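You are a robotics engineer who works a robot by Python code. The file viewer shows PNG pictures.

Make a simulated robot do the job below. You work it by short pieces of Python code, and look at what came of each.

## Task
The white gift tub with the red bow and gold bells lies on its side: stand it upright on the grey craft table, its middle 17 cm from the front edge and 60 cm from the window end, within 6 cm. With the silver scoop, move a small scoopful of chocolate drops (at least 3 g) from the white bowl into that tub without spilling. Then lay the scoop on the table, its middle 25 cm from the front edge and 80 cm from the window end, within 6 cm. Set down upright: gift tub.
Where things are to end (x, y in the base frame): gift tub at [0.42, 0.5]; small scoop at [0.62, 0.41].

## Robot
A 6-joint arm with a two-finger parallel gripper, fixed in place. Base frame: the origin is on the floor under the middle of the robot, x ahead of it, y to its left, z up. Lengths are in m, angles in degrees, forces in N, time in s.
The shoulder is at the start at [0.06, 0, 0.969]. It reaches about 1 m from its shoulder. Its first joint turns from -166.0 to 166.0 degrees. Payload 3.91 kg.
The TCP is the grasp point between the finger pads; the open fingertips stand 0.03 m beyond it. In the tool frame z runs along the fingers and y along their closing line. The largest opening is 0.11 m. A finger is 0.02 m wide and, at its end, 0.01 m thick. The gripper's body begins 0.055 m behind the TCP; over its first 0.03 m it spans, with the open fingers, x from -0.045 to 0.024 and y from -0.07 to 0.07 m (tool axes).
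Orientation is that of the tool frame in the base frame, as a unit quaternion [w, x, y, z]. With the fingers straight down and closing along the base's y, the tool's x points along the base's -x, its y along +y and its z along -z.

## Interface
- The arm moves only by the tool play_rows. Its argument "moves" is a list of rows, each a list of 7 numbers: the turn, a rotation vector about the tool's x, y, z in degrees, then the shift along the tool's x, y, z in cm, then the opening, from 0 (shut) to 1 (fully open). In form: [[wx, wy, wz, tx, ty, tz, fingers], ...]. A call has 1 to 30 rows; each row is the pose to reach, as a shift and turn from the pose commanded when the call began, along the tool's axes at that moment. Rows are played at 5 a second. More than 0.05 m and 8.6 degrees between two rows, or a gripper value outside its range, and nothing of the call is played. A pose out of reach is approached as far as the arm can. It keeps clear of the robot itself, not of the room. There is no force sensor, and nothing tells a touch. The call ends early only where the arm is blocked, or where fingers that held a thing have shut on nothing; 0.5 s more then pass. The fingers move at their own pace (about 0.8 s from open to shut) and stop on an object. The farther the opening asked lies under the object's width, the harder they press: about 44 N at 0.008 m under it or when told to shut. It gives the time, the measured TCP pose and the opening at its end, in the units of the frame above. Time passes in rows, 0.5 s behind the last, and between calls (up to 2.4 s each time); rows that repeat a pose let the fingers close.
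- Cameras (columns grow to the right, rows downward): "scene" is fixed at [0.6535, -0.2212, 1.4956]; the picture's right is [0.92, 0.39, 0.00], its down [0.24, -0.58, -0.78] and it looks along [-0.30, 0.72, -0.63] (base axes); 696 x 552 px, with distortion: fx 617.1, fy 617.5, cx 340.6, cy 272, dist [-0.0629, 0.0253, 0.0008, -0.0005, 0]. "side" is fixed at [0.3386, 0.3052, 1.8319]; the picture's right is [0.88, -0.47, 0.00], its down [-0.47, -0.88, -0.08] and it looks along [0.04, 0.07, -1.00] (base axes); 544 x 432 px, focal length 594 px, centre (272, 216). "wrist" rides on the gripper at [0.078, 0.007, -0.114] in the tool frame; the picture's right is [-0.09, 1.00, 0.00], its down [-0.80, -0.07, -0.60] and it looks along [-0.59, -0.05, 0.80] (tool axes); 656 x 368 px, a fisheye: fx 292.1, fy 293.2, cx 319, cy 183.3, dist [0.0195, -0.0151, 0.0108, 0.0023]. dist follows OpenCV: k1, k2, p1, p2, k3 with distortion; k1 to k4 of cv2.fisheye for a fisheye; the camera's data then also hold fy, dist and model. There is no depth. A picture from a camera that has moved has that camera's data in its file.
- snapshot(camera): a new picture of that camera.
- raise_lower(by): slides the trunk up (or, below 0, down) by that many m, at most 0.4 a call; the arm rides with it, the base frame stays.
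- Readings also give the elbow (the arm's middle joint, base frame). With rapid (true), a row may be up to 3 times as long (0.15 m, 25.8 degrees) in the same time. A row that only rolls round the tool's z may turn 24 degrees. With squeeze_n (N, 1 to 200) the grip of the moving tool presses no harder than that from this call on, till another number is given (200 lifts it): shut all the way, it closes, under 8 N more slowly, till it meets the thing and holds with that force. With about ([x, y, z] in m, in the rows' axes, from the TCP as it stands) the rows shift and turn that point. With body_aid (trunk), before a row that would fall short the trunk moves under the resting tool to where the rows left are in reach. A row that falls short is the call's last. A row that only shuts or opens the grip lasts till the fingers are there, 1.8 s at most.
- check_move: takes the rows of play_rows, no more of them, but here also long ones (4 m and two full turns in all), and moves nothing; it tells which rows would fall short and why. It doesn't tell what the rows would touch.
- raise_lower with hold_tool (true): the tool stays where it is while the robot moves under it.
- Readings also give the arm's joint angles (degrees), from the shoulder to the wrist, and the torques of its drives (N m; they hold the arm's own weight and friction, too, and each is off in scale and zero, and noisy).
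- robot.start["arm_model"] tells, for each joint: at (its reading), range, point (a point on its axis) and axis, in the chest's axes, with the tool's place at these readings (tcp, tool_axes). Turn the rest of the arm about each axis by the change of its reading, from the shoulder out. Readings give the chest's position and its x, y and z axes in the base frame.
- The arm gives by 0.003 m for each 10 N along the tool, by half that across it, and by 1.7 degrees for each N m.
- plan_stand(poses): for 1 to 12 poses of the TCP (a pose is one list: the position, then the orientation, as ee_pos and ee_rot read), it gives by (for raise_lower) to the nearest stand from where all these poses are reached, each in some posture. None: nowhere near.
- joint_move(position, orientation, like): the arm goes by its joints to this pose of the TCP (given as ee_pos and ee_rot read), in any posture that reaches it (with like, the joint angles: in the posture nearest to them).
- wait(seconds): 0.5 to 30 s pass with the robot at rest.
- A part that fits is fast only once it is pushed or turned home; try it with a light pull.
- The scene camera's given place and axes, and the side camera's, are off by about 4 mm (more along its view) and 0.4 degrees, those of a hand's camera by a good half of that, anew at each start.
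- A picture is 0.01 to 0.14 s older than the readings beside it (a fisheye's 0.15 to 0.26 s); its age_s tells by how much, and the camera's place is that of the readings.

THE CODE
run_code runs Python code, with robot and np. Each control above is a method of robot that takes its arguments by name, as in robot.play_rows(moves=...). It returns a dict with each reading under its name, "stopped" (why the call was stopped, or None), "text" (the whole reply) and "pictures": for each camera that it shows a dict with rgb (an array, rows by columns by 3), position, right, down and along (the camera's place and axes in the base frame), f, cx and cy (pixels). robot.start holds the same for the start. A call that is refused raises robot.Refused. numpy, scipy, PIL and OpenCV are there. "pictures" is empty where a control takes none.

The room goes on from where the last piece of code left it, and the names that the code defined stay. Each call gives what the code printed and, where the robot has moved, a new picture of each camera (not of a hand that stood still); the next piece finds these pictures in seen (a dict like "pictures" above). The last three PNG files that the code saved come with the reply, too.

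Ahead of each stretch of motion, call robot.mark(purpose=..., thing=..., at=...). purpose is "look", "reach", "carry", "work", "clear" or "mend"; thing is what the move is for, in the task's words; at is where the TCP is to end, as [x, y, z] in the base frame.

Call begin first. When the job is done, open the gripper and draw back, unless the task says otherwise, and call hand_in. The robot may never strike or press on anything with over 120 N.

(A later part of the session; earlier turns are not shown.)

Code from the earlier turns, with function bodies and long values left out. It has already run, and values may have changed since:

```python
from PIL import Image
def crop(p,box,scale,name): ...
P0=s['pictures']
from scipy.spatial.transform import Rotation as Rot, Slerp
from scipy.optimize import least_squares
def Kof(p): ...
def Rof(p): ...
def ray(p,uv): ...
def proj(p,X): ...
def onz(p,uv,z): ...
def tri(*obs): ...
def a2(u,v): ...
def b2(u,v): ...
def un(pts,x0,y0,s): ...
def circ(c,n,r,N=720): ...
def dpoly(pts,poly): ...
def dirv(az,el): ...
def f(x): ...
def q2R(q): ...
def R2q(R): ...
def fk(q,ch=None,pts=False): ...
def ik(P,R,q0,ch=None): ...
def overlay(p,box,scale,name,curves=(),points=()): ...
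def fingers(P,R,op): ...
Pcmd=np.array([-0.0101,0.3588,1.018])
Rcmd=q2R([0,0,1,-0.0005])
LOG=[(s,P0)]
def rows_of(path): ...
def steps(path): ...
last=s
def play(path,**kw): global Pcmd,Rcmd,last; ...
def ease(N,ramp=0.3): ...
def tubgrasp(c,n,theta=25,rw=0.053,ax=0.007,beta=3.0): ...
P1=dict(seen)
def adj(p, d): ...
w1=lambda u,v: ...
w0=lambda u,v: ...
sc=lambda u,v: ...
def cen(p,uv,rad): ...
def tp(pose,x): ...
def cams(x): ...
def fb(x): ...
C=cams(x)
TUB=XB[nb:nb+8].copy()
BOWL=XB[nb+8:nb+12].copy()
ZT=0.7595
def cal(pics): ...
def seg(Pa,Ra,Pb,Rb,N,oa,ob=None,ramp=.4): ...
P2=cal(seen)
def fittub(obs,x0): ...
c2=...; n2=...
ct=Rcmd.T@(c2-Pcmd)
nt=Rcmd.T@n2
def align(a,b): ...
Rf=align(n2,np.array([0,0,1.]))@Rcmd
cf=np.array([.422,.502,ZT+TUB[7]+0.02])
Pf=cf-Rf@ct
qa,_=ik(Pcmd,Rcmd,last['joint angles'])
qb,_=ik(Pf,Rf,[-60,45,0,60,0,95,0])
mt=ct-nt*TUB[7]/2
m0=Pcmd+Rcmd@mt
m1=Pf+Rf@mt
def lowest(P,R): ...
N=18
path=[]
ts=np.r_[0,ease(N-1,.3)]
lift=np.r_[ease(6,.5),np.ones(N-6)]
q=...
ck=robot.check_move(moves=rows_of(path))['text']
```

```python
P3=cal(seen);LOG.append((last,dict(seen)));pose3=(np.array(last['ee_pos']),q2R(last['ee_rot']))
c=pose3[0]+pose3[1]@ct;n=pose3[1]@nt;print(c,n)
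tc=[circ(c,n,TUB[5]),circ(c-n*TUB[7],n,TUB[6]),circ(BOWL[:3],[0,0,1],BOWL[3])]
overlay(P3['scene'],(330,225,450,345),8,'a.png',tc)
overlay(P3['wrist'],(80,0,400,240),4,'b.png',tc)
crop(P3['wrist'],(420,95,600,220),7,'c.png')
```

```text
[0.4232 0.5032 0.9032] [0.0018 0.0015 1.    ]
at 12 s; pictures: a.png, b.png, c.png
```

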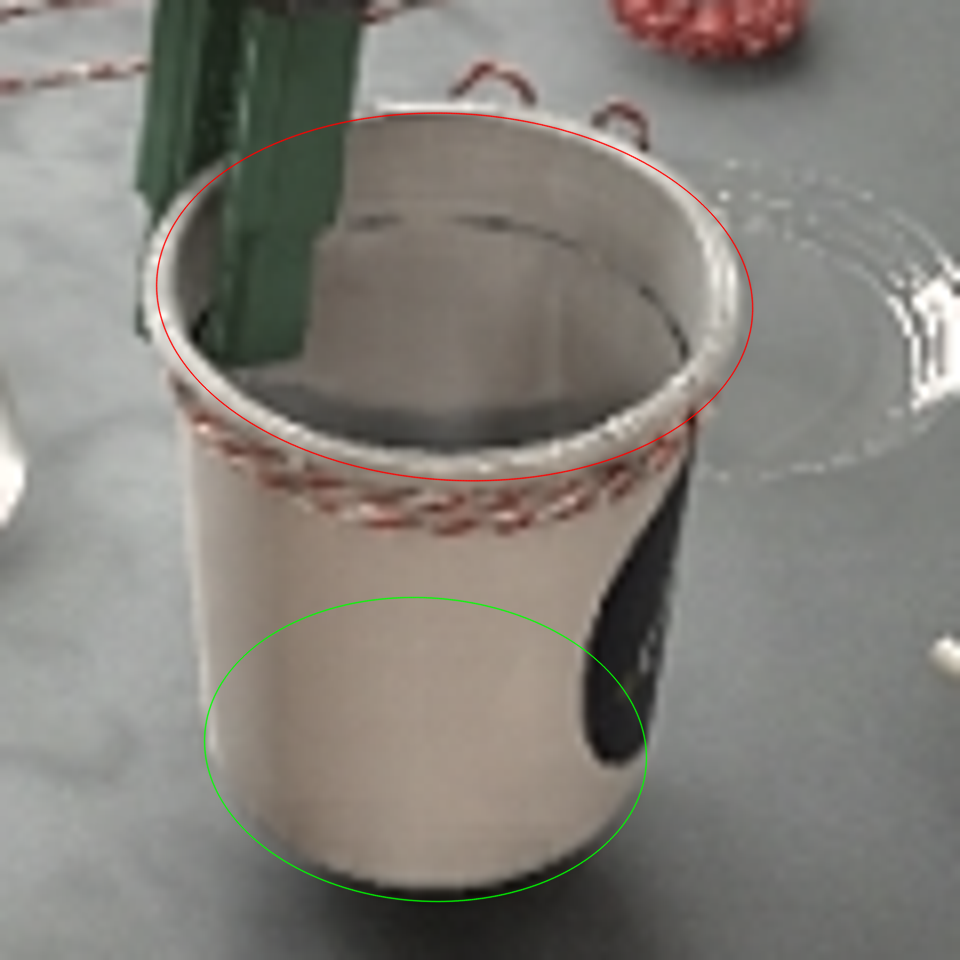

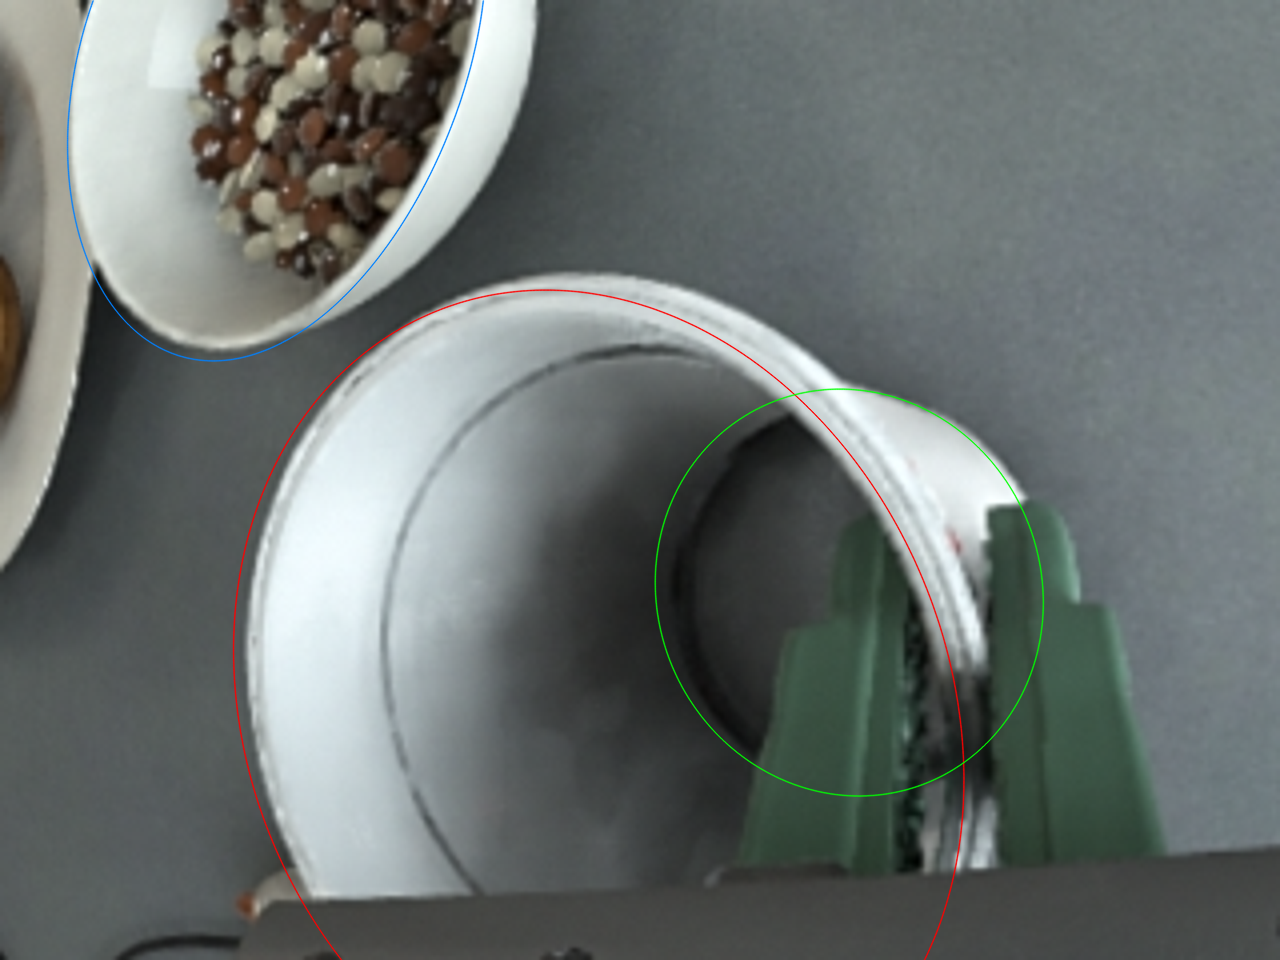

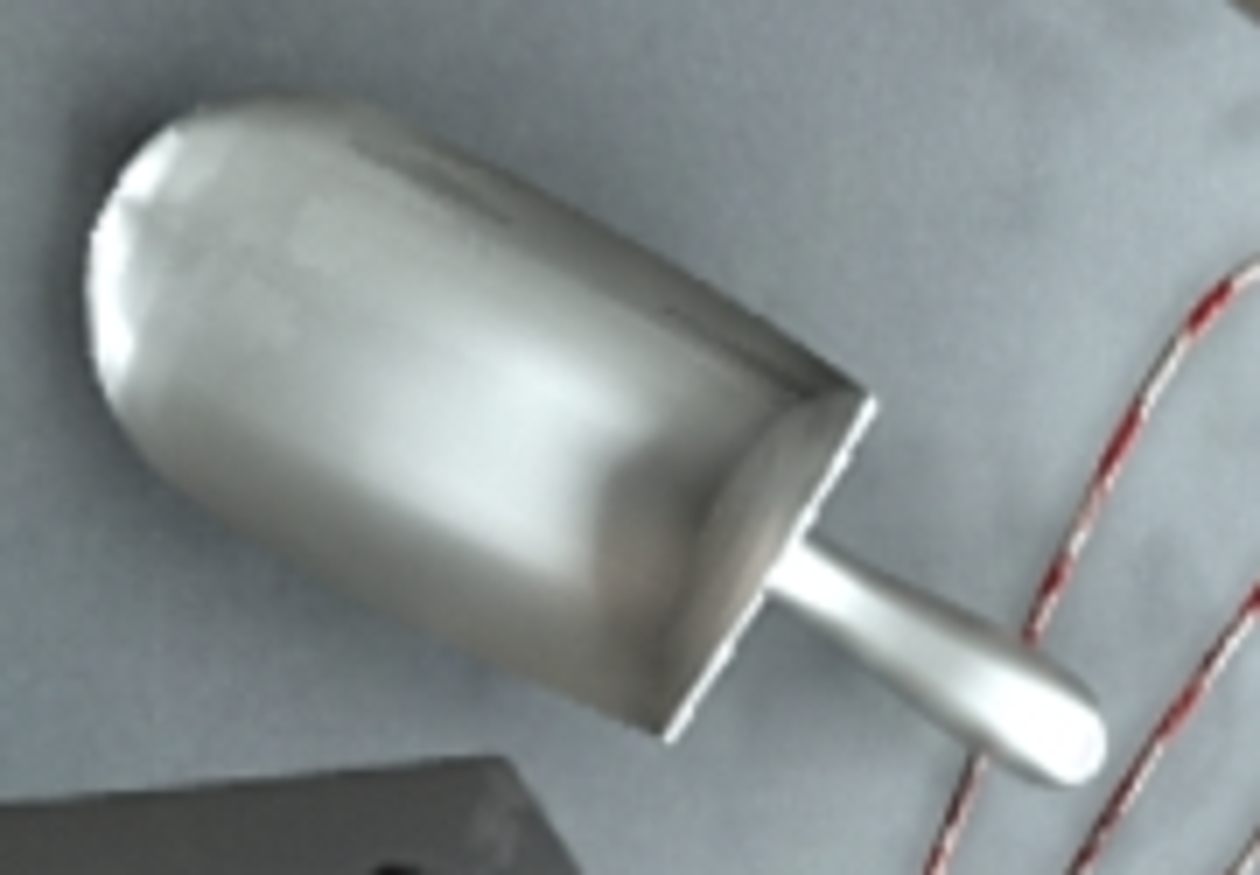

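```python
Rd=Rot.from_rotvec(np.radians([0,0.8,0])).as_matrix()@Rcmd
Pd=Pcmd+[0.001,0,-0.0215]
robot.mark(purpose='carry',thing='gift tub',at=[float(v) for v in Pd])
path=seg(Pcmd,Rcmd,Pd,Rd,4,0)
r=play(path)
robot.mark(purpose='clear',thing='gift tub',at=[float(v) for v in Pd-0.07*Rd[:,2]])
r=play([(Pd,Rd,0.034)])
```

```text
clock: 12.8
ee_pos: [0.3739, 0.5176, 0.8769]
ee_rot: [-0.099, -0.543, 0.812, -0.191]
opening: 0.0088
joint angles: [-68.7, 60.0, 0.0, 50.8, -11.2, 91.2, 2.9]
joint torques: [0.27, -27.06, 0.0, -6.29, -0.74, 0.01, -0.12]
elbow: [0.1846, 0.3228, 1.2306]
joints allow a turn about the tool's z of: [170.0, -170.0]
trunk travel left (down, up): [-0.384, 0.156]
chest position: [0.0001, 0.0029, 0.969]
chest axes: [[1.0, 0.0001, -0.0002], [-0.0001, 1.0, -0.0021], [0.0002, 0.0021, 1.0]]
stopped None err mm [1.8306 0.34   2.6977] deg [-0.1605 -0.3645 -0.3512]
clock: 13.6
ee_pos: [0.374, 0.5176, 0.8749]
ee_rot: [-0.099, -0.545, 0.811, -0.187]
opening: 0.0334
joint angles: [-68.6, 59.9, 0.0, 51.3, -11.0, 90.8, 2.8]
joint torques: [-0.33, -28.98, 0.15, -7.64, -1.19, 0.41, -0.05]
elbow: [0.1856, 0.3248, 1.2281]
joints allow a turn about the tool's z of: [170.0, -170.0]
trunk travel left (down, up): [-0.384, 0.156]
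chest position: [0.0004, 0.003, 0.9688]
chest axes: [[1.0, -0.0001, -0.0005], [0.0001, 1.0, -0.0022], [0.0005, 0.0022, 1.0]]
stopped None err mm [1.9306 0.34   0.6977] deg [ 0.2122 -0.0596 -0.1491]
at 14 s; pictures: scene, wrist, side
```

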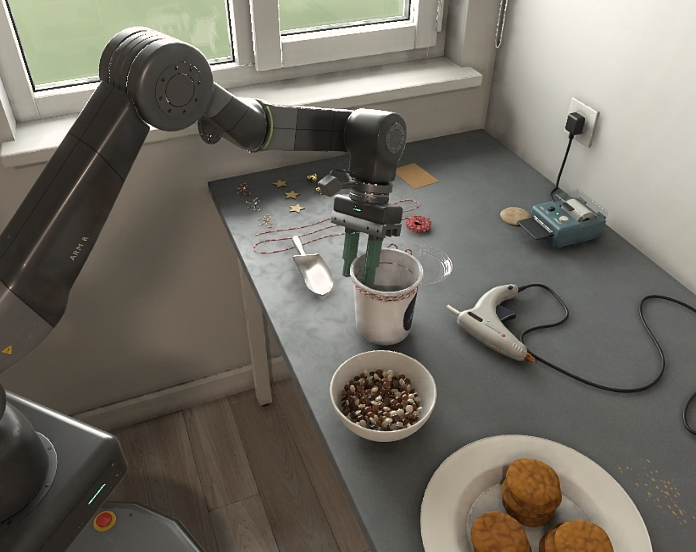

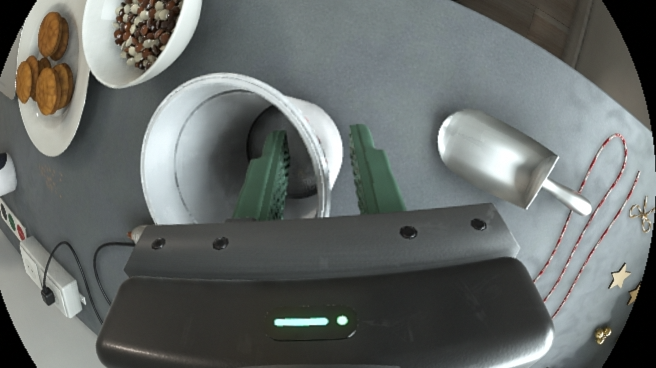

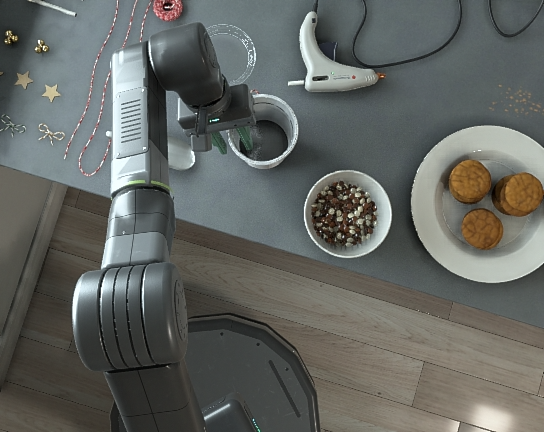

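```python
P4=cal(seen);LOG.append((last,dict(seen)));pose4=(np.array(last['ee_pos']),q2R(last['ee_rot']))
crop(P4['wrist'],(425,95,605,225),7,'a.png')
crop(P2['wrist'],(460,25,630,130),7,'b.png')
crop(P1['wrist'],(420,0,570,90),8,'c.png')
```

```text
at 14 s; pictures: a.png, b.png, c.png
```

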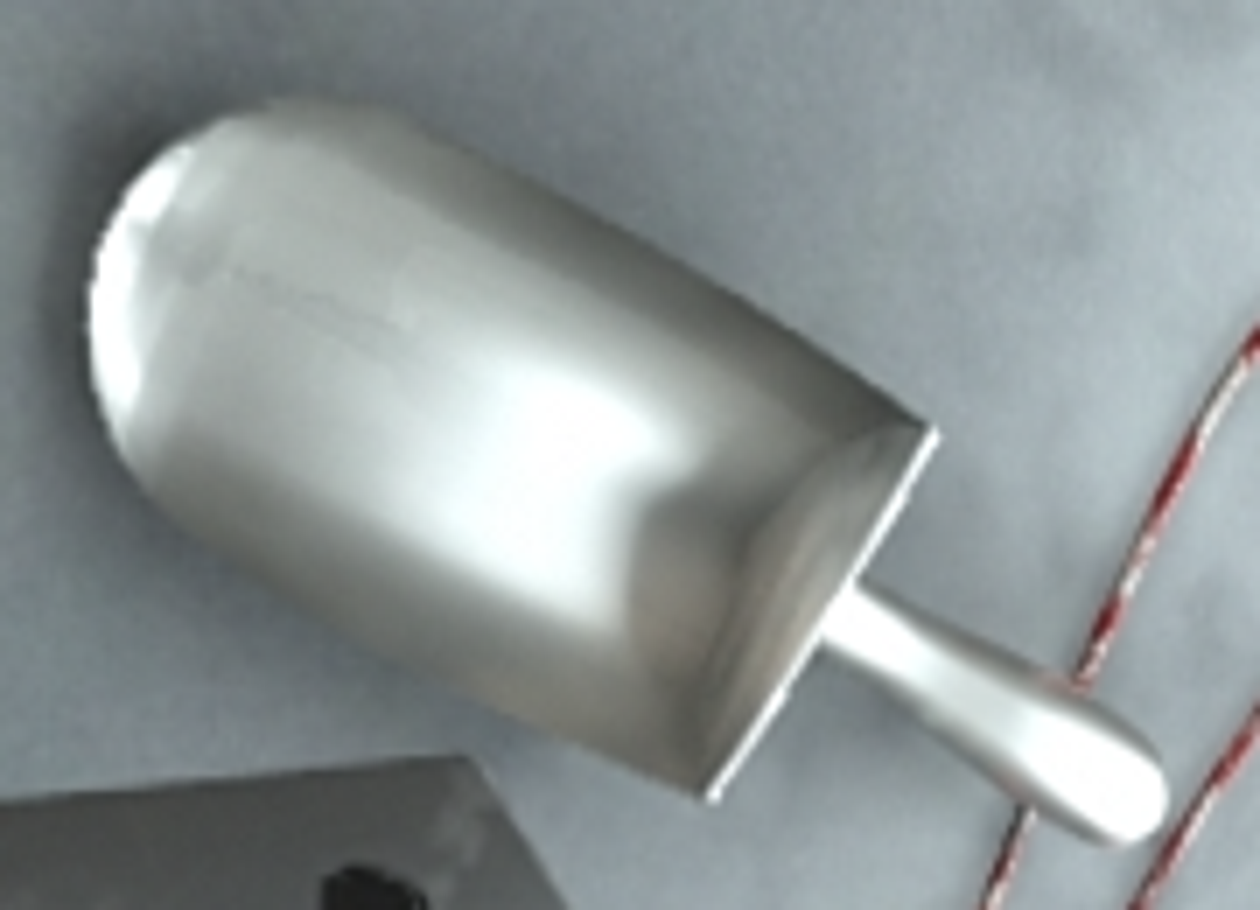

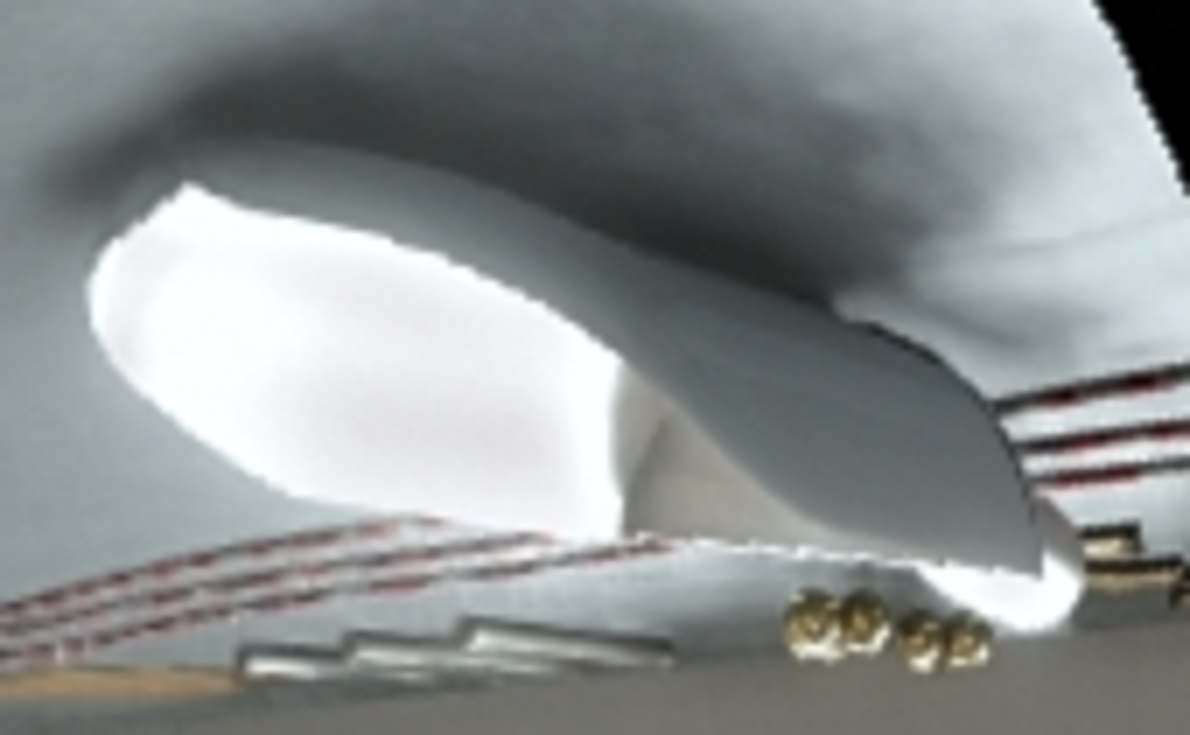

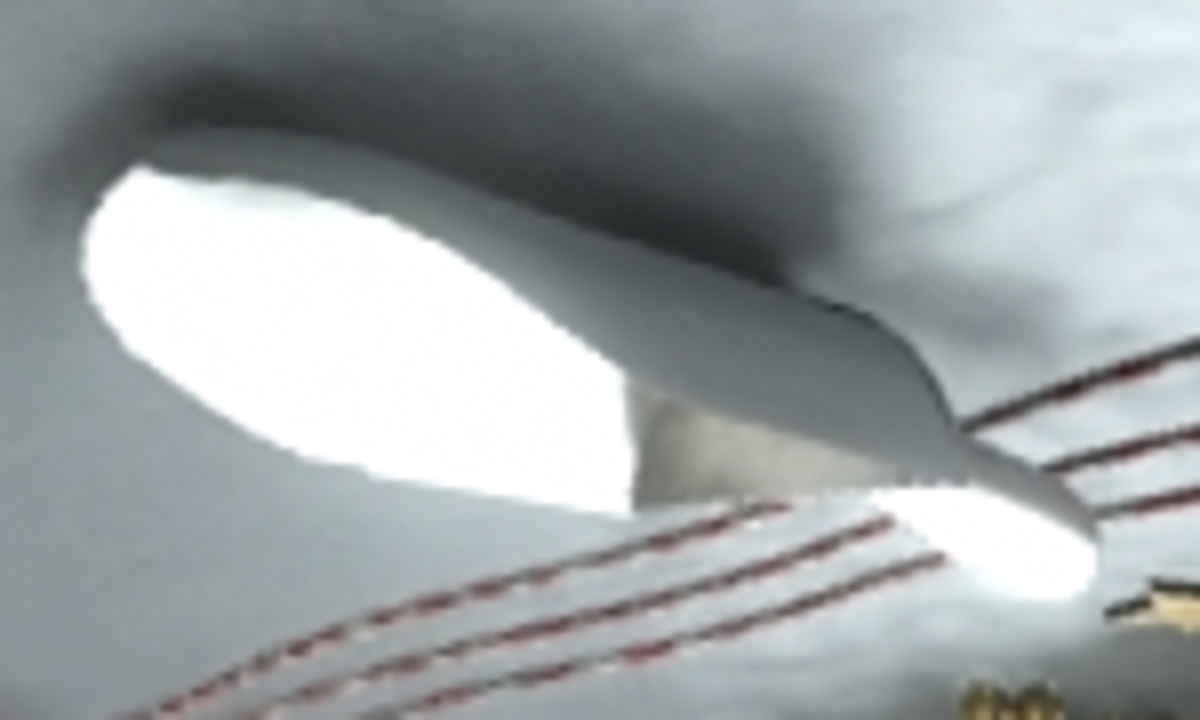

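```python
C0=cal(P0);C1=cal(P1)
V={'SC':(C0['scene'],(280,225,12)),'SI':(C0['side'],(100,115,10)),'W1':(C1['wrist'],(420,0,8)),'W2':(P2['wrist'],(460,25,7)),'W3':(P3['wrist'],(420,95,7)),'W4':(P4['wrist'],(425,95,7))}
def T_(**k): return tri(*[(V[c][0],un(uv,*V[c][1])) for c,uv in k.items()])
print('c1',T_(SC=(160,375),SI=(355,410),W1=(970,483),W2=(1042,575),W3=(873,398),W4=(935,430)))
print('c2',T_(SC=(468,343),SI=(457,150),W1=(632,517),W2=(620,538),W3=(668,741),W4=(711,801)))
print('hend',T_(SC=(183,160),SI=(85,186),W1=(1050,555),W2=(1035,585),W3=(1065,745),W4=(1122,800)))
print('neck',T_(SC=(280,375),SI=(395,287),W3=(785,565),W4=(840,610)))
print('tip',T_(SC=(525,845),SI=(940,480),W1=(140,165),W2=(187,182),W3=(105,212),W4=(110,232)))
ims=[Image.fromarray(p['scene']['rgb']).crop((282,228,345,305)).resize((378,462),Image.BICUBIC) for p in (P0,P3,P4)]
Image.fromarray(np.hstack(ims)).save('a.png')
for nm,p,uv in [('W3',P3['wrist'],(610,266.5)),('W4',P4['wrist'],(620,276))]: print(nm,proj(p,[0.1248,0.7743,0.7614]),cen(p,uv,11),proj(p,[0.091,0.651,0.7604]))
```

```text
c1 (array([0.2109, 0.5876, 0.7886]), [array([-0.3, -0.1]), array([0.4, 0.7]), array([-0.4,  0.6]), array([-0.9, -1.4]), array([0.6, 0.8]), array([0.6, 0.4])])
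c2 (array([0.2476, 0.6238, 0.7798]), [array([-0.2,  0.2]), array([0.3, 0.5]), array([0. , 0.1]), array([-0.5, -0.3]), array([0.4, 1.4]), array([0.4, 0.2])])
hend (array([0.1863, 0.648 , 0.7822]), [array([0.5, 0.3]), array([0.7, 0.8]), array([0.2, 0.4]), array([-1.3, -1.7]), array([1.7, 1.1]), array([ 1.3, -0.1])])
neck (array([0.2247, 0.6071, 0.7787]), [array([1., 0.]), array([-0.4,  0.9]), array([0.5, 0.6]), array([-0.1, -0.3])])
tip (array([0.2963, 0.5347, 0.7635]), [array([-0.9, -0.4]), array([ 0.2, -0.4]), array([-0.8, -0. ]), array([-1.2, -1.3]), array([-0.5,  0.6]), array([ 0.6, -0.6])])
W3 [[610.2017 270.2503]] [608.3279 267.4944] [[627.0113 166.0532]]
W4 [[619.6539 277.7774]] [619.499  276.8856] [[639.3706 170.016 ]]
at 14 s; pictures: a.png
```

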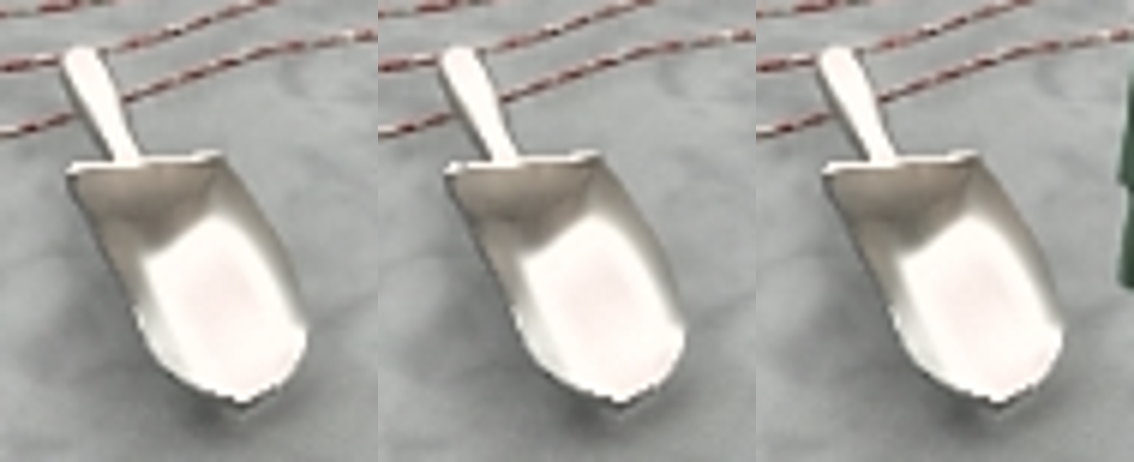

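```python
c1=np.array([0.2109,0.5876,0.7886]);c2_=np.array([0.2476,0.6238,0.7798])
SO=(c1+c2_)/2;Y=(c2_-c1)/np.linalg.norm(c2_-c1);X=np.cross(Y,[0,0,1]);X/=np.linalg.norm(X);SR=np.c_[X,Y,np.cross(X,Y)]
print(SR.T@(np.array([0.1863,0.648,0.7822])-SO),SR.T@(np.array([0.2247,0.6071,0.7787])-SO),SR.T@(np.array([0.2963,0.5347,0.7635])-SO))
g=np.radians(30);Rst=np.array([[np.cos(g),0,np.sin(g)],[0,-1,0],[np.sin(g),0,-np.cos(g)]]).T
Rs=SR@Rst;Hs=SO+SR@[-.040,0,-.0035];Ps=Hs-0.020*Rs[:,2];Pspre=Ps-0.045*Rs[:,2]
from scipy.interpolate import BSpline
def bez(ctrl,N,ramp=.3):
    ctrl=np.array(ctrl);k=min(3,len(ctrl)-1);kn=np.r_[np.zeros(k),np.linspace(0,1,len(ctrl)-k+1),np.ones(k)]
    pts=BSpline(kn,ctrl,k)(np.linspace(0,1,1000));L=np.r_[0,np.cumsum(np.linalg.norm(np.diff(pts[:,:3],axis=0),axis=1))];ts=ease(N,ramp)
    return np.array([np.interp(ts*L[-1],L,pts[:,i]) for i in range(pts.shape[1])]).T,ts
def sm(t,a,b): u=np.clip((t-a)/(b-a),0,1);return u*u*(3-2*u)
def rl(Ra,Rb,t): return Rot.from_rotvec(Rot.from_matrix(Rb@Ra.T).as_rotvec()*t).as_matrix()@Ra
up=np.array([0.1,0.2,0.97])
pts,ts=bez([Pcmd,Pcmd+up*.05,Pcmd+up*.095+[-.02,0.01,0],Pspre+[.03,-.01,.11],Pspre],19,.25)
path=[(P,rl(Rcmd,Rs,sm(t,.12,1.05)/sm(1,.12,1.05)),0.034) for P,t in zip(pts,ts)]
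TC=np.array([.424,.503,.882])
q=np.array(last['joint angles'])
for P,R,o in path:
    q,e=ik(P,R,q);F=np.vstack(fingers(P,R,o));print(np.round(q),P,F[:,2].min().round(3),[np.linalg.norm((f[1:5]-TC)[:,:2],axis=1).round(3)[[0,3]] for f in fingers(P,R,o)])
print(steps(path),Ps,ik(Ps,Rs,q))
print(robot.check_move(moves=rows_of(path))['text'])
```

```text
[-0.0603 -0.0005 -0.0021] [-0.0042 -0.0013 -0.0058] [ 0.0976  0.0014 -0.0208]
[-69.  60.   0.  50. -11.  92.   3.] [0.3724 0.518  0.8778] 0.842 [array([0.07 , 0.064]), array([0.04 , 0.031])]
[-69.  60.   0.  49. -11.  93.   2.] [0.3732 0.5203 0.888 ] 0.852 [array([0.069, 0.064]), array([0.039, 0.031])]
[-69.  59.   0.  47. -11.  95.   2.] [0.3732 0.5244 0.9037] 0.867 [array([0.069, 0.065]), array([0.038, 0.032])]
[-69.  59.   0.  45. -11.  98.   2.] [0.3701 0.5314 0.9222] 0.886 [array([0.073, 0.071]), array([0.041, 0.038])]
[-71.  59.   0.  42. -11. 101.   1.] [0.36   0.5424 0.938 ] 0.902 [array([0.085, 0.085]), array([0.052, 0.053])]
[-72.  60.   0.  39. -11. 104.  -1.] [0.3447 0.5557 0.9467] 0.911 [array([0.103, 0.105]), array([0.07 , 0.073])]
[-74.  61.   0.  37. -11. 106.  -4.] [0.3277 0.5692 0.9506] 0.915 [array([0.123, 0.127]), array([0.09 , 0.096])]
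[-76.  62.   0.  34. -11. 108.  -8.] [0.3101 0.5826 0.9517] 0.917 [array([0.142, 0.148]), array([0.111, 0.119])]
[-78.  64.   0.  32. -12. 110. -13.] [0.2924 0.5958 0.9504] 0.917 [array([0.162, 0.17 ]), array([0.132, 0.142])]
[-80.  66.   0.  29. -12. 111. -19.] [0.2749 0.6085 0.9464] 0.914 [array([0.18, 0.19]), array([0.154, 0.165])]
[-82.  67.   0.  27. -13. 112. -24.] [0.2577 0.6206 0.9395] 0.908 [array([0.198, 0.21 ]), array([0.175, 0.188])]
[-83.  69.   0.  25. -14. 113. -30.] [0.2414 0.6316 0.9294] 0.898 [array([0.215, 0.229]), array([0.194, 0.209])]
[-85.  71.   0.  23. -14. 113. -35.] [0.2266 0.6413 0.9163] 0.884 [array([0.23 , 0.245]), array([0.213, 0.228])]
[-86.  73.   0.  23. -15. 112. -40.] [0.2135 0.6493 0.9004] 0.867 [array([0.243, 0.259]), array([0.229, 0.245])]
[-87.  75.   0.  22. -15. 111. -44.] [0.2025 0.6555 0.8825] 0.848 [array([0.254, 0.27 ]), array([0.242, 0.259])]
[-88.  76.   0.  22. -15. 109. -47.] [0.1942 0.6596 0.8646] 0.83 [array([0.261, 0.278]), array([0.252, 0.269])]
[-89.  77.   0.  22. -15. 108. -48.] [0.1887 0.6621 0.8496] 0.815 [array([0.266, 0.283]), array([0.258, 0.275])]
[-89.  78.   0.  22. -15. 108. -49.] [0.1856 0.6632 0.8397] 0.805 [array([0.269, 0.286]), array([0.261, 0.279])]
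[-89.  78.   0.  22. -15. 107. -49.] [0.1847 0.6636 0.8362] 0.801 [array([0.27 , 0.287]), array([0.263, 0.28 ])]
(np.float64(0.02209757040449896), np.float64(7.0589065308070635)) [0.1958 0.6429 0.7978] (array([-88.2727,  76.8746,   0.    ,  31.1503, -15.3353,  99.4776, -47.7216]), np.float64(0.003160531513280323))
every row is in reach
at 14 s; pictures: scene, wrist, side
```

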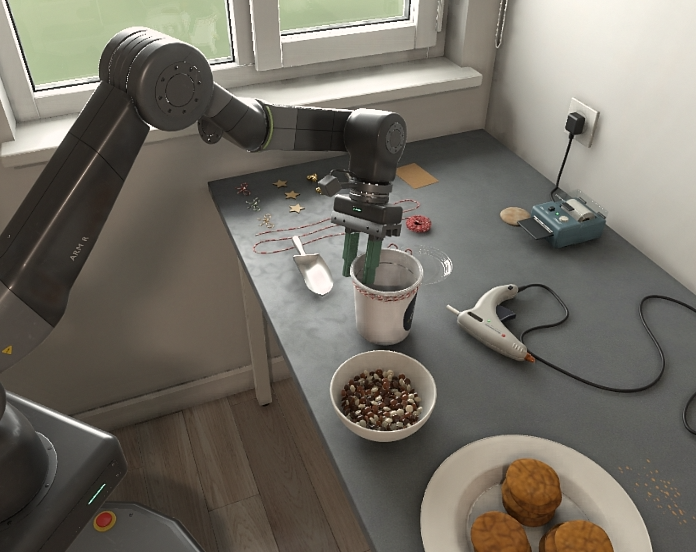

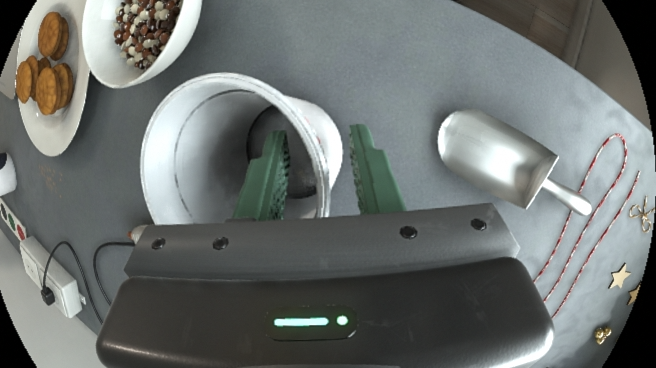

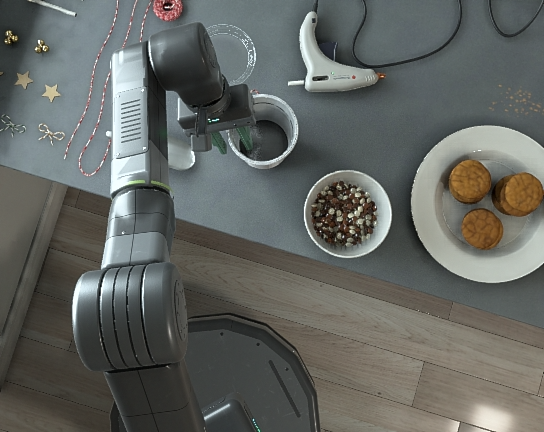

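```python
pts,ts=bez([Pcmd,Pcmd+up*.05,Pcmd+up*.095+[-.015,0.005,0],Pspre+[.035,-.02,.075],Pspre],18,.25)
path=[(P,rl(Rcmd,Rs,sm(t,.12,1.05)/sm(1,.12,1.05)),0.034) for P,t in zip(pts,ts)]
print(steps(path))
robot.mark(purpose='reach',thing='silver scoop',at=[float(v) for v in Ps])
r=play(path)
```

```text
(np.float64(0.021973782305426886), np.float64(7.453904637871883))
clock: 18.4
ee_pos: [0.1846, 0.6644, 0.8371]
ee_rot: [0.176, 0.895, -0.353, 0.207]
opening: 0.0334
joint angles: [-89.1, 77.3, 0.0, 23.2, -15.5, 106.9, -48.7]
joint torques: [0.03, -33.84, -0.01, -7.8, -1.24, 0.45, -0.05]
elbow: [0.0648, 0.4087, 1.1131]
joints allow a turn about the tool's z of: [220.0, -120.0]
trunk travel left (down, up): [-0.384, 0.156]
chest position: [-0.0009, 0.0026, 0.9696]
chest axes: [[1.0, 0.0, 0.0004], [0.0, 1.0, -0.0028], [-0.0004, 0.0028, 1.0]]
stopped None err mm [-0.0621  0.846   0.8612] deg [-0.1351 -0.0745 -0.258 ]
at 18 s; pictures: scene, wrist, side
```

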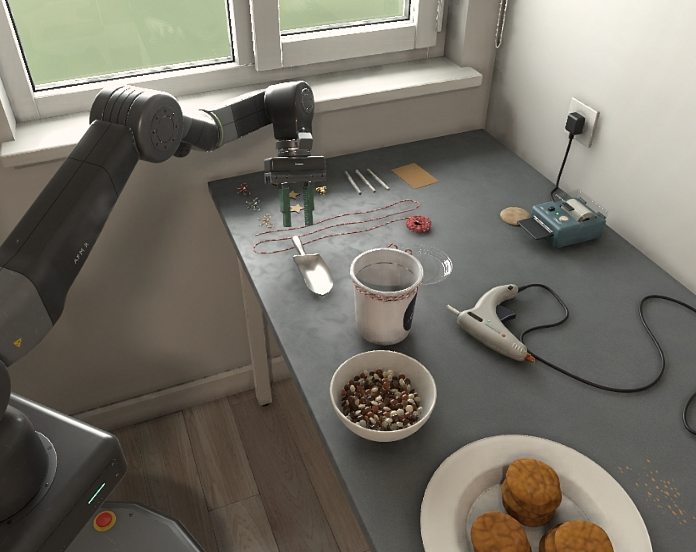

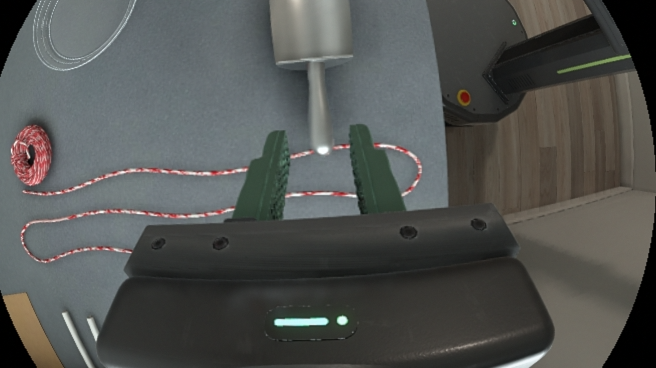

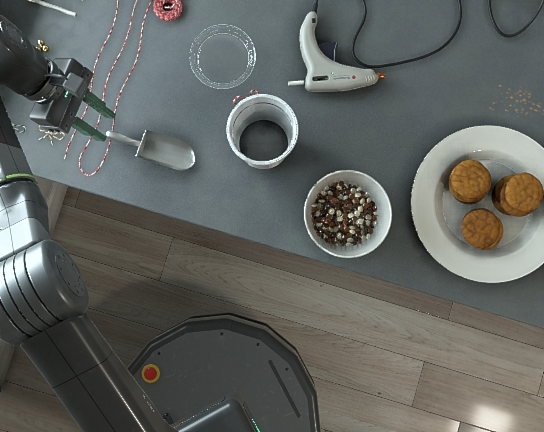

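```python
P5=cal(seen);LOG.append((last,dict(seen)));pose5=(np.array(last['ee_pos']),q2R(last['ee_rot']))
def sw(x): return SO+np.array(x,float)@SR.T
cv=fingers(*pose5,.0334)+[sw([[0,-.026,0],[0,.026,0]]),sw([[0,0,-.0058],[-.066,0,-.002]]),sw([[-.04,-.0065,-.0035],[-.04,.0065,-.0035]])]
overlay(P5['wrist'],(230,0,430,220),5,'a.png',cv)
overlay(P5['scene'],(255,175,355,305),8,'b.png',cv)
overlay(P5['side'],(55,75,205,185),8,'c.png',cv)
```

```text
at 18 s; pictures: a.png, b.png, c.png
```

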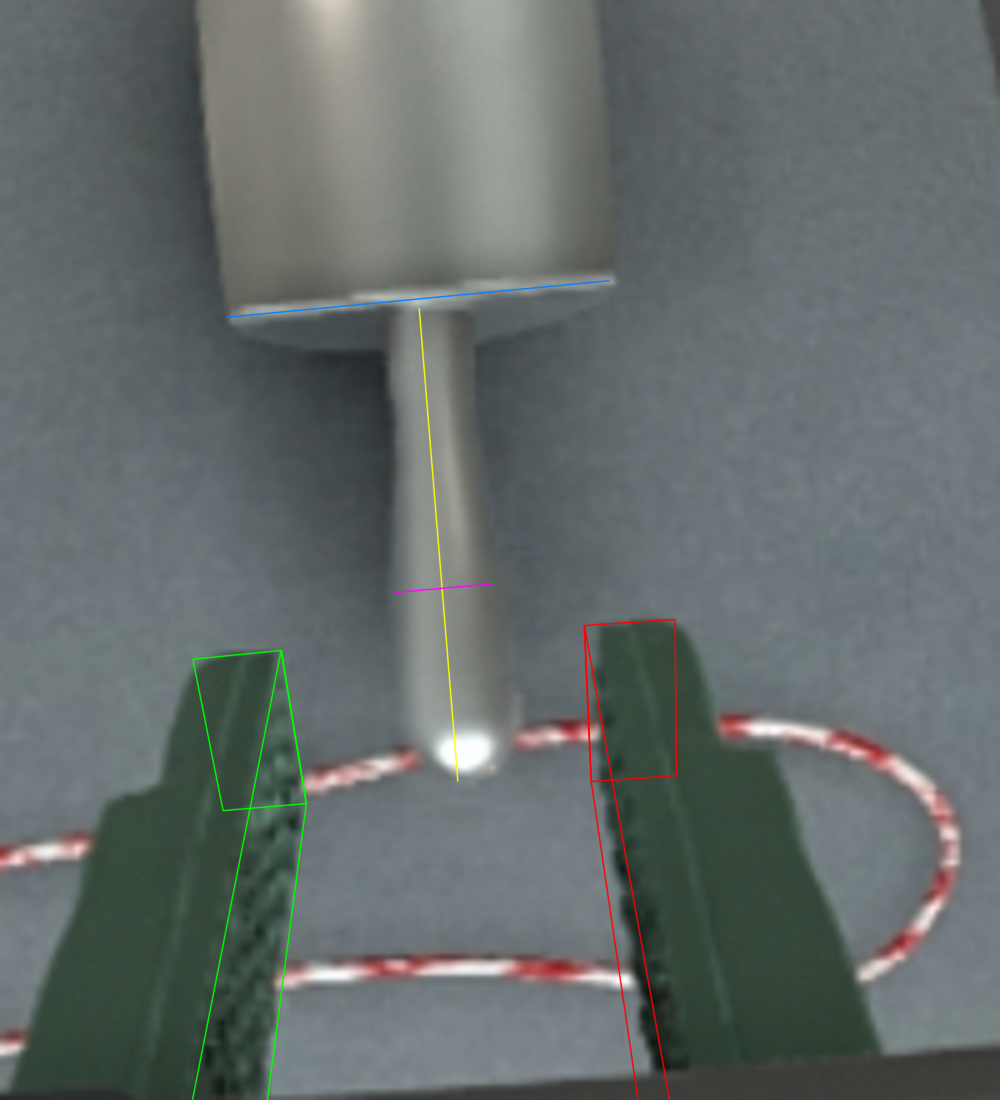

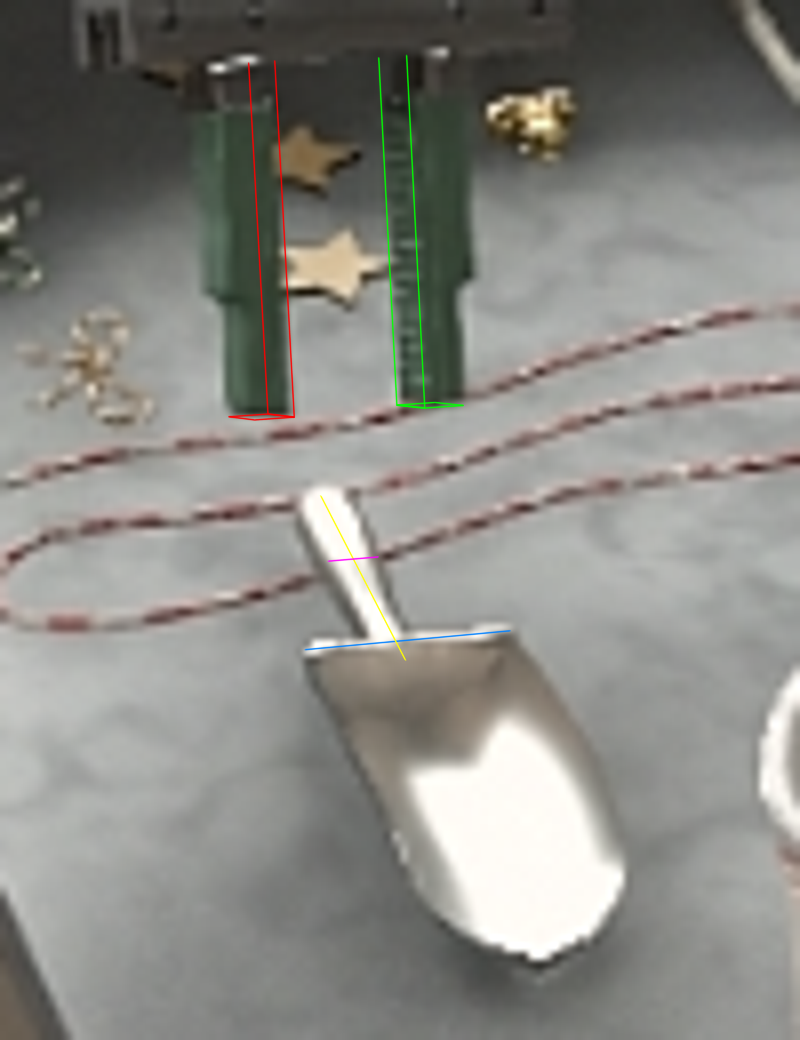

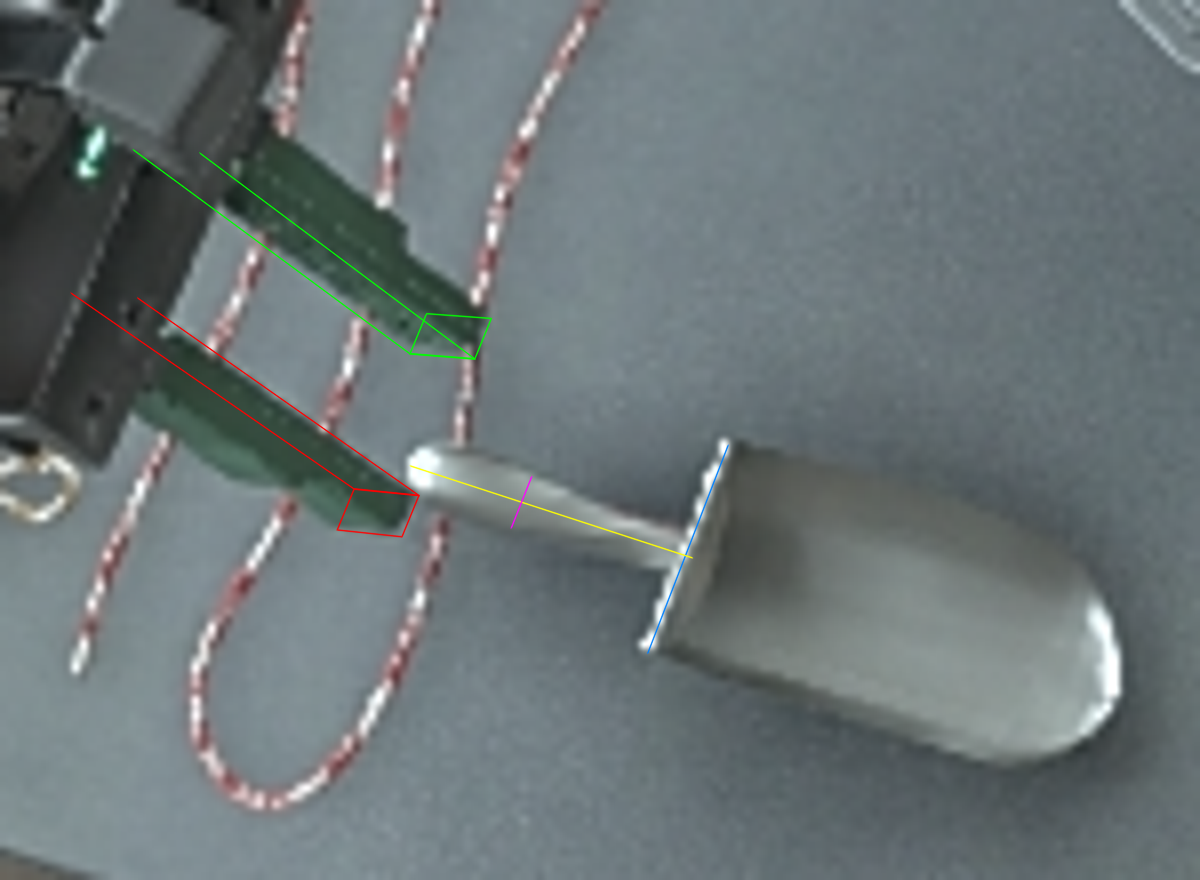

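```python
Hs=SO+SR@[-.043,-.0005,-.0035];Ps=Hs-0.020*Rs[:,2]-[0,.0007,.0007]
robot.mark(purpose='reach',thing='silver scoop',at=[float(v) for v in Ps])
path=seg(Pcmd,Rcmd,Ps,Rs,5,.026)
r=play(path+[(Ps,Rs,0)],squeeze_n=200)
```

```text
clock: 20.5
ee_pos: [0.1943, 0.6432, 0.7978]
ee_rot: [0.173, 0.896, -0.354, 0.206]
opening: 0.0151
joint angles: [-88.3, 76.1, 0.0, 32.5, -15.2, 98.6, -47.2]
joint torques: [-0.08, -33.1, 0.05, -7.06, -1.15, 0.48, -0.06]
elbow: [0.0736, 0.4056, 1.1207]
joints allow a turn about the tool's z of: [220.0, -120.0]
trunk travel left (down, up): [-0.384, 0.156]
chest position: [-0.0008, 0.0026, 0.9696]
chest axes: [[1.0, 0.0, 0.0003], [0.0, 1.0, -0.0028], [-0.0003, 0.0028, 1.0]]
stopped None err mm [ 0.9639 -0.8199  0.5924] deg [ 0.2569 -0.0889 -0.2693]
at 21 s; pictures: scene, wrist, side
```

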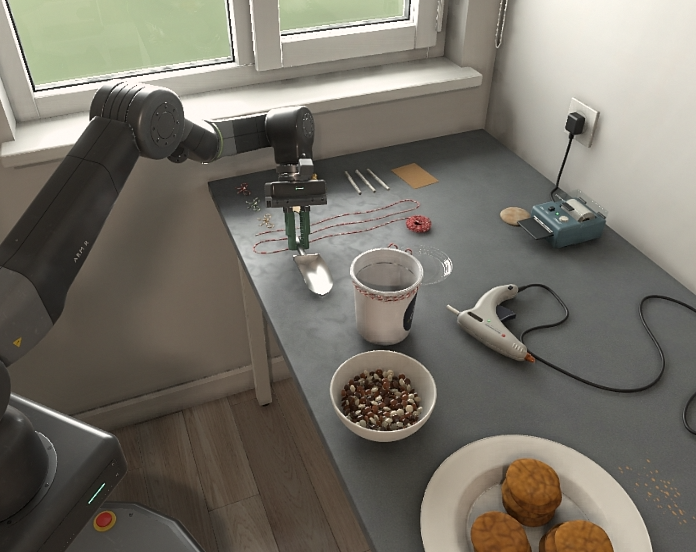

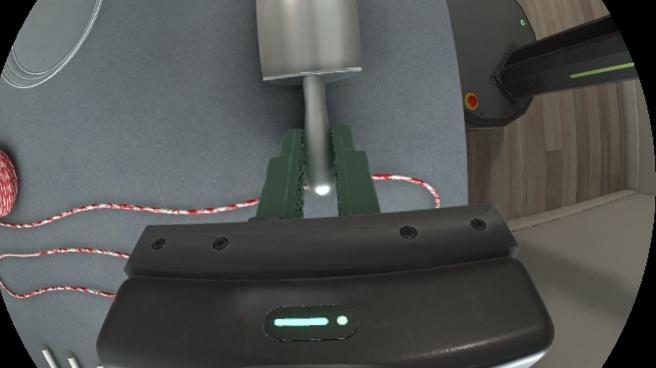

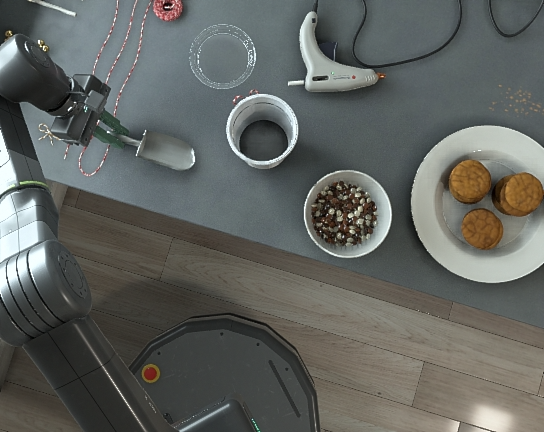

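```python
P6=cal(seen);LOG.append((last,dict(seen)));pose6=(np.array(last['ee_pos']),q2R(last['ee_rot']))
# scoop edge: y(x), z(x) at stations
xs=np.array([0,.02,.04,.06,.072,.082,.09,.095])
edgeobs={'W1':[(500,500),(380,478),(300,455),(200,400),(125,345),(83,270),(100,205),(200,180),(290,190),(400,225),(520,295),(620,370),(720,415),(850,462)],
'W2':[(480,525),(300,497),(200,437),(110,350),(88,290),(130,230),(260,212),(390,240),(520,290),(620,355),(720,450),(820,520)],
'W4':[(600,757),(430,675),(280,585),(160,505),(100,400),(88,320),(150,180),(230,118),(310,97),(400,115),(550,190),(750,303)],
'SI':[(560,175),(700,225),(820,268),(900,305),(943,380),(950,440),(900,525),(820,556),(740,540),(600,490),(470,445)],
'SC':[(530,440),(590,550),(630,660),(630,745),(580,810),(440,820),(360,770),(310,700),(260,580),(200,460)]}
def edge(x):
    y=np.r_[.026,x[:7],0];z=np.r_[0,x[7:15]];xx=np.r_[xs,x[15]]
    E=np.c_[xx,y,z];return np.vstack([E,(E*[1,-1,1])[-2::-1]])
def f(x):
    E=sw(edge(x));return np.r_[np.concatenate([dpoly(un(p,*V[c][1]),proj(V[c][0],E)) for c,p in edgeobs.items()]),(x-xe0)*200]
xe0=np.r_[.026,.026,.025,.024,.021,.016,.009,-.002,-.003,-.005,-.008,-.012,-.016,-.019,-.021,.098]
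re=least_squares(f,xe0,x_scale=.001);EDGE=edge(re.x);print(EDGE[:9],np.abs(re.fun).max())
# bowl outer profile from the silhouette in W1
sil=un([(383,335),(372,270),(345,200),(305,140),(265,100),(230,78),(222,55),(190,28),(150,10)],0,0,3)
W=C['W1'];o=np.array(W['position'])
zs=np.arange(.760,.829,.004)
for z in zs:
    dense=np.vstack([np.linspace(a,b,30) for a,b in zip(sil,sil[1:])]);d=ray(W,dense);t=(z-o[2])/d[:,2];X=o+d*t[:,None]
    r1=np.linalg.norm(X[:,:2]-BOWL[:2],axis=1)[t>0].min()
    s2=un([(130,590),(200,680),(290,755),(400,802),(520,818),(640,797),(740,748),(830,670),(890,590)],320,340,8)
    r2=np.linalg.norm(onz(C0['scene'],np.vstack([np.linspace(a,b,20) for a,b in zip(s2,s2[1:])]),z)[:,:2]-BOWL[:2],axis=1).min()
    print(round(z,3),round(r1,4),round(r2,4))
cv=[sw(np.vstack([EDGE,EDGE[:1]]))]+fingers(*pose6,.015)
overlay(P6['wrist'],(230,0,430,220),4,'a.png',cv)
overlay(C0['side'],(295,160,400,265),8,'b.png',[circ([*BOWL[:2],.79],[0,0,1],.056),circ(BOWL[:3],[0,0,1],.0715)])
overlay(C0['scene'],(320,340,450,450),7,'c.png',[circ([*BOWL[:2],.79],[0,0,1],.056),circ(BOWL[:3],[0,0,1],.0715)])
print(tri((P6['scene'],(386,270)),(P6['side'],(261.5,127.5))),onz(P6['side'],(261.5,127.5),.882))
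```

```text
[[ 0.      0.026   0.    ]
 [ 0.02    0.0271  0.0011]
 [ 0.04    0.0275  0.0011]
 [ 0.06    0.0272 -0.0003]
 [ 0.072   0.0269 -0.005 ]
 [ 0.082   0.0258 -0.0091]
 [ 0.09    0.0206 -0.0133]
 [ 0.095   0.0145 -0.0153]
 [ 0.0999  0.     -0.019 ]] 1.1035352890790338
0.76 0.0331 0.0407
0.764 0.0351 0.0435
0.768 0.0386 0.0464
0.772 0.0433 0.0493
0.776 0.0486 0.0521
0.78 0.0531 0.055
0.784 0.0569 0.0579
0.788 0.0597 0.0606
0.792 0.0625 0.063
0.796 0.0652 0.0652
0.8 0.0669 0.0669
0.804 0.0685 0.0687
0.808 0.0702 0.0704
0.812 0.0713 0.0718
0.816 0.072 0.073
0.82 0.0727 0.0742
0.824 0.0734 0.0755
0.828 0.0774 0.0767
(array([0.4234, 0.5074, 0.8812]), [array([ 0.6, -0. ]), array([-0.4,  0.5])]) [0.4242 0.5077 0.882 ]
at 21 s; pictures: a.png, b.png, c.png
```

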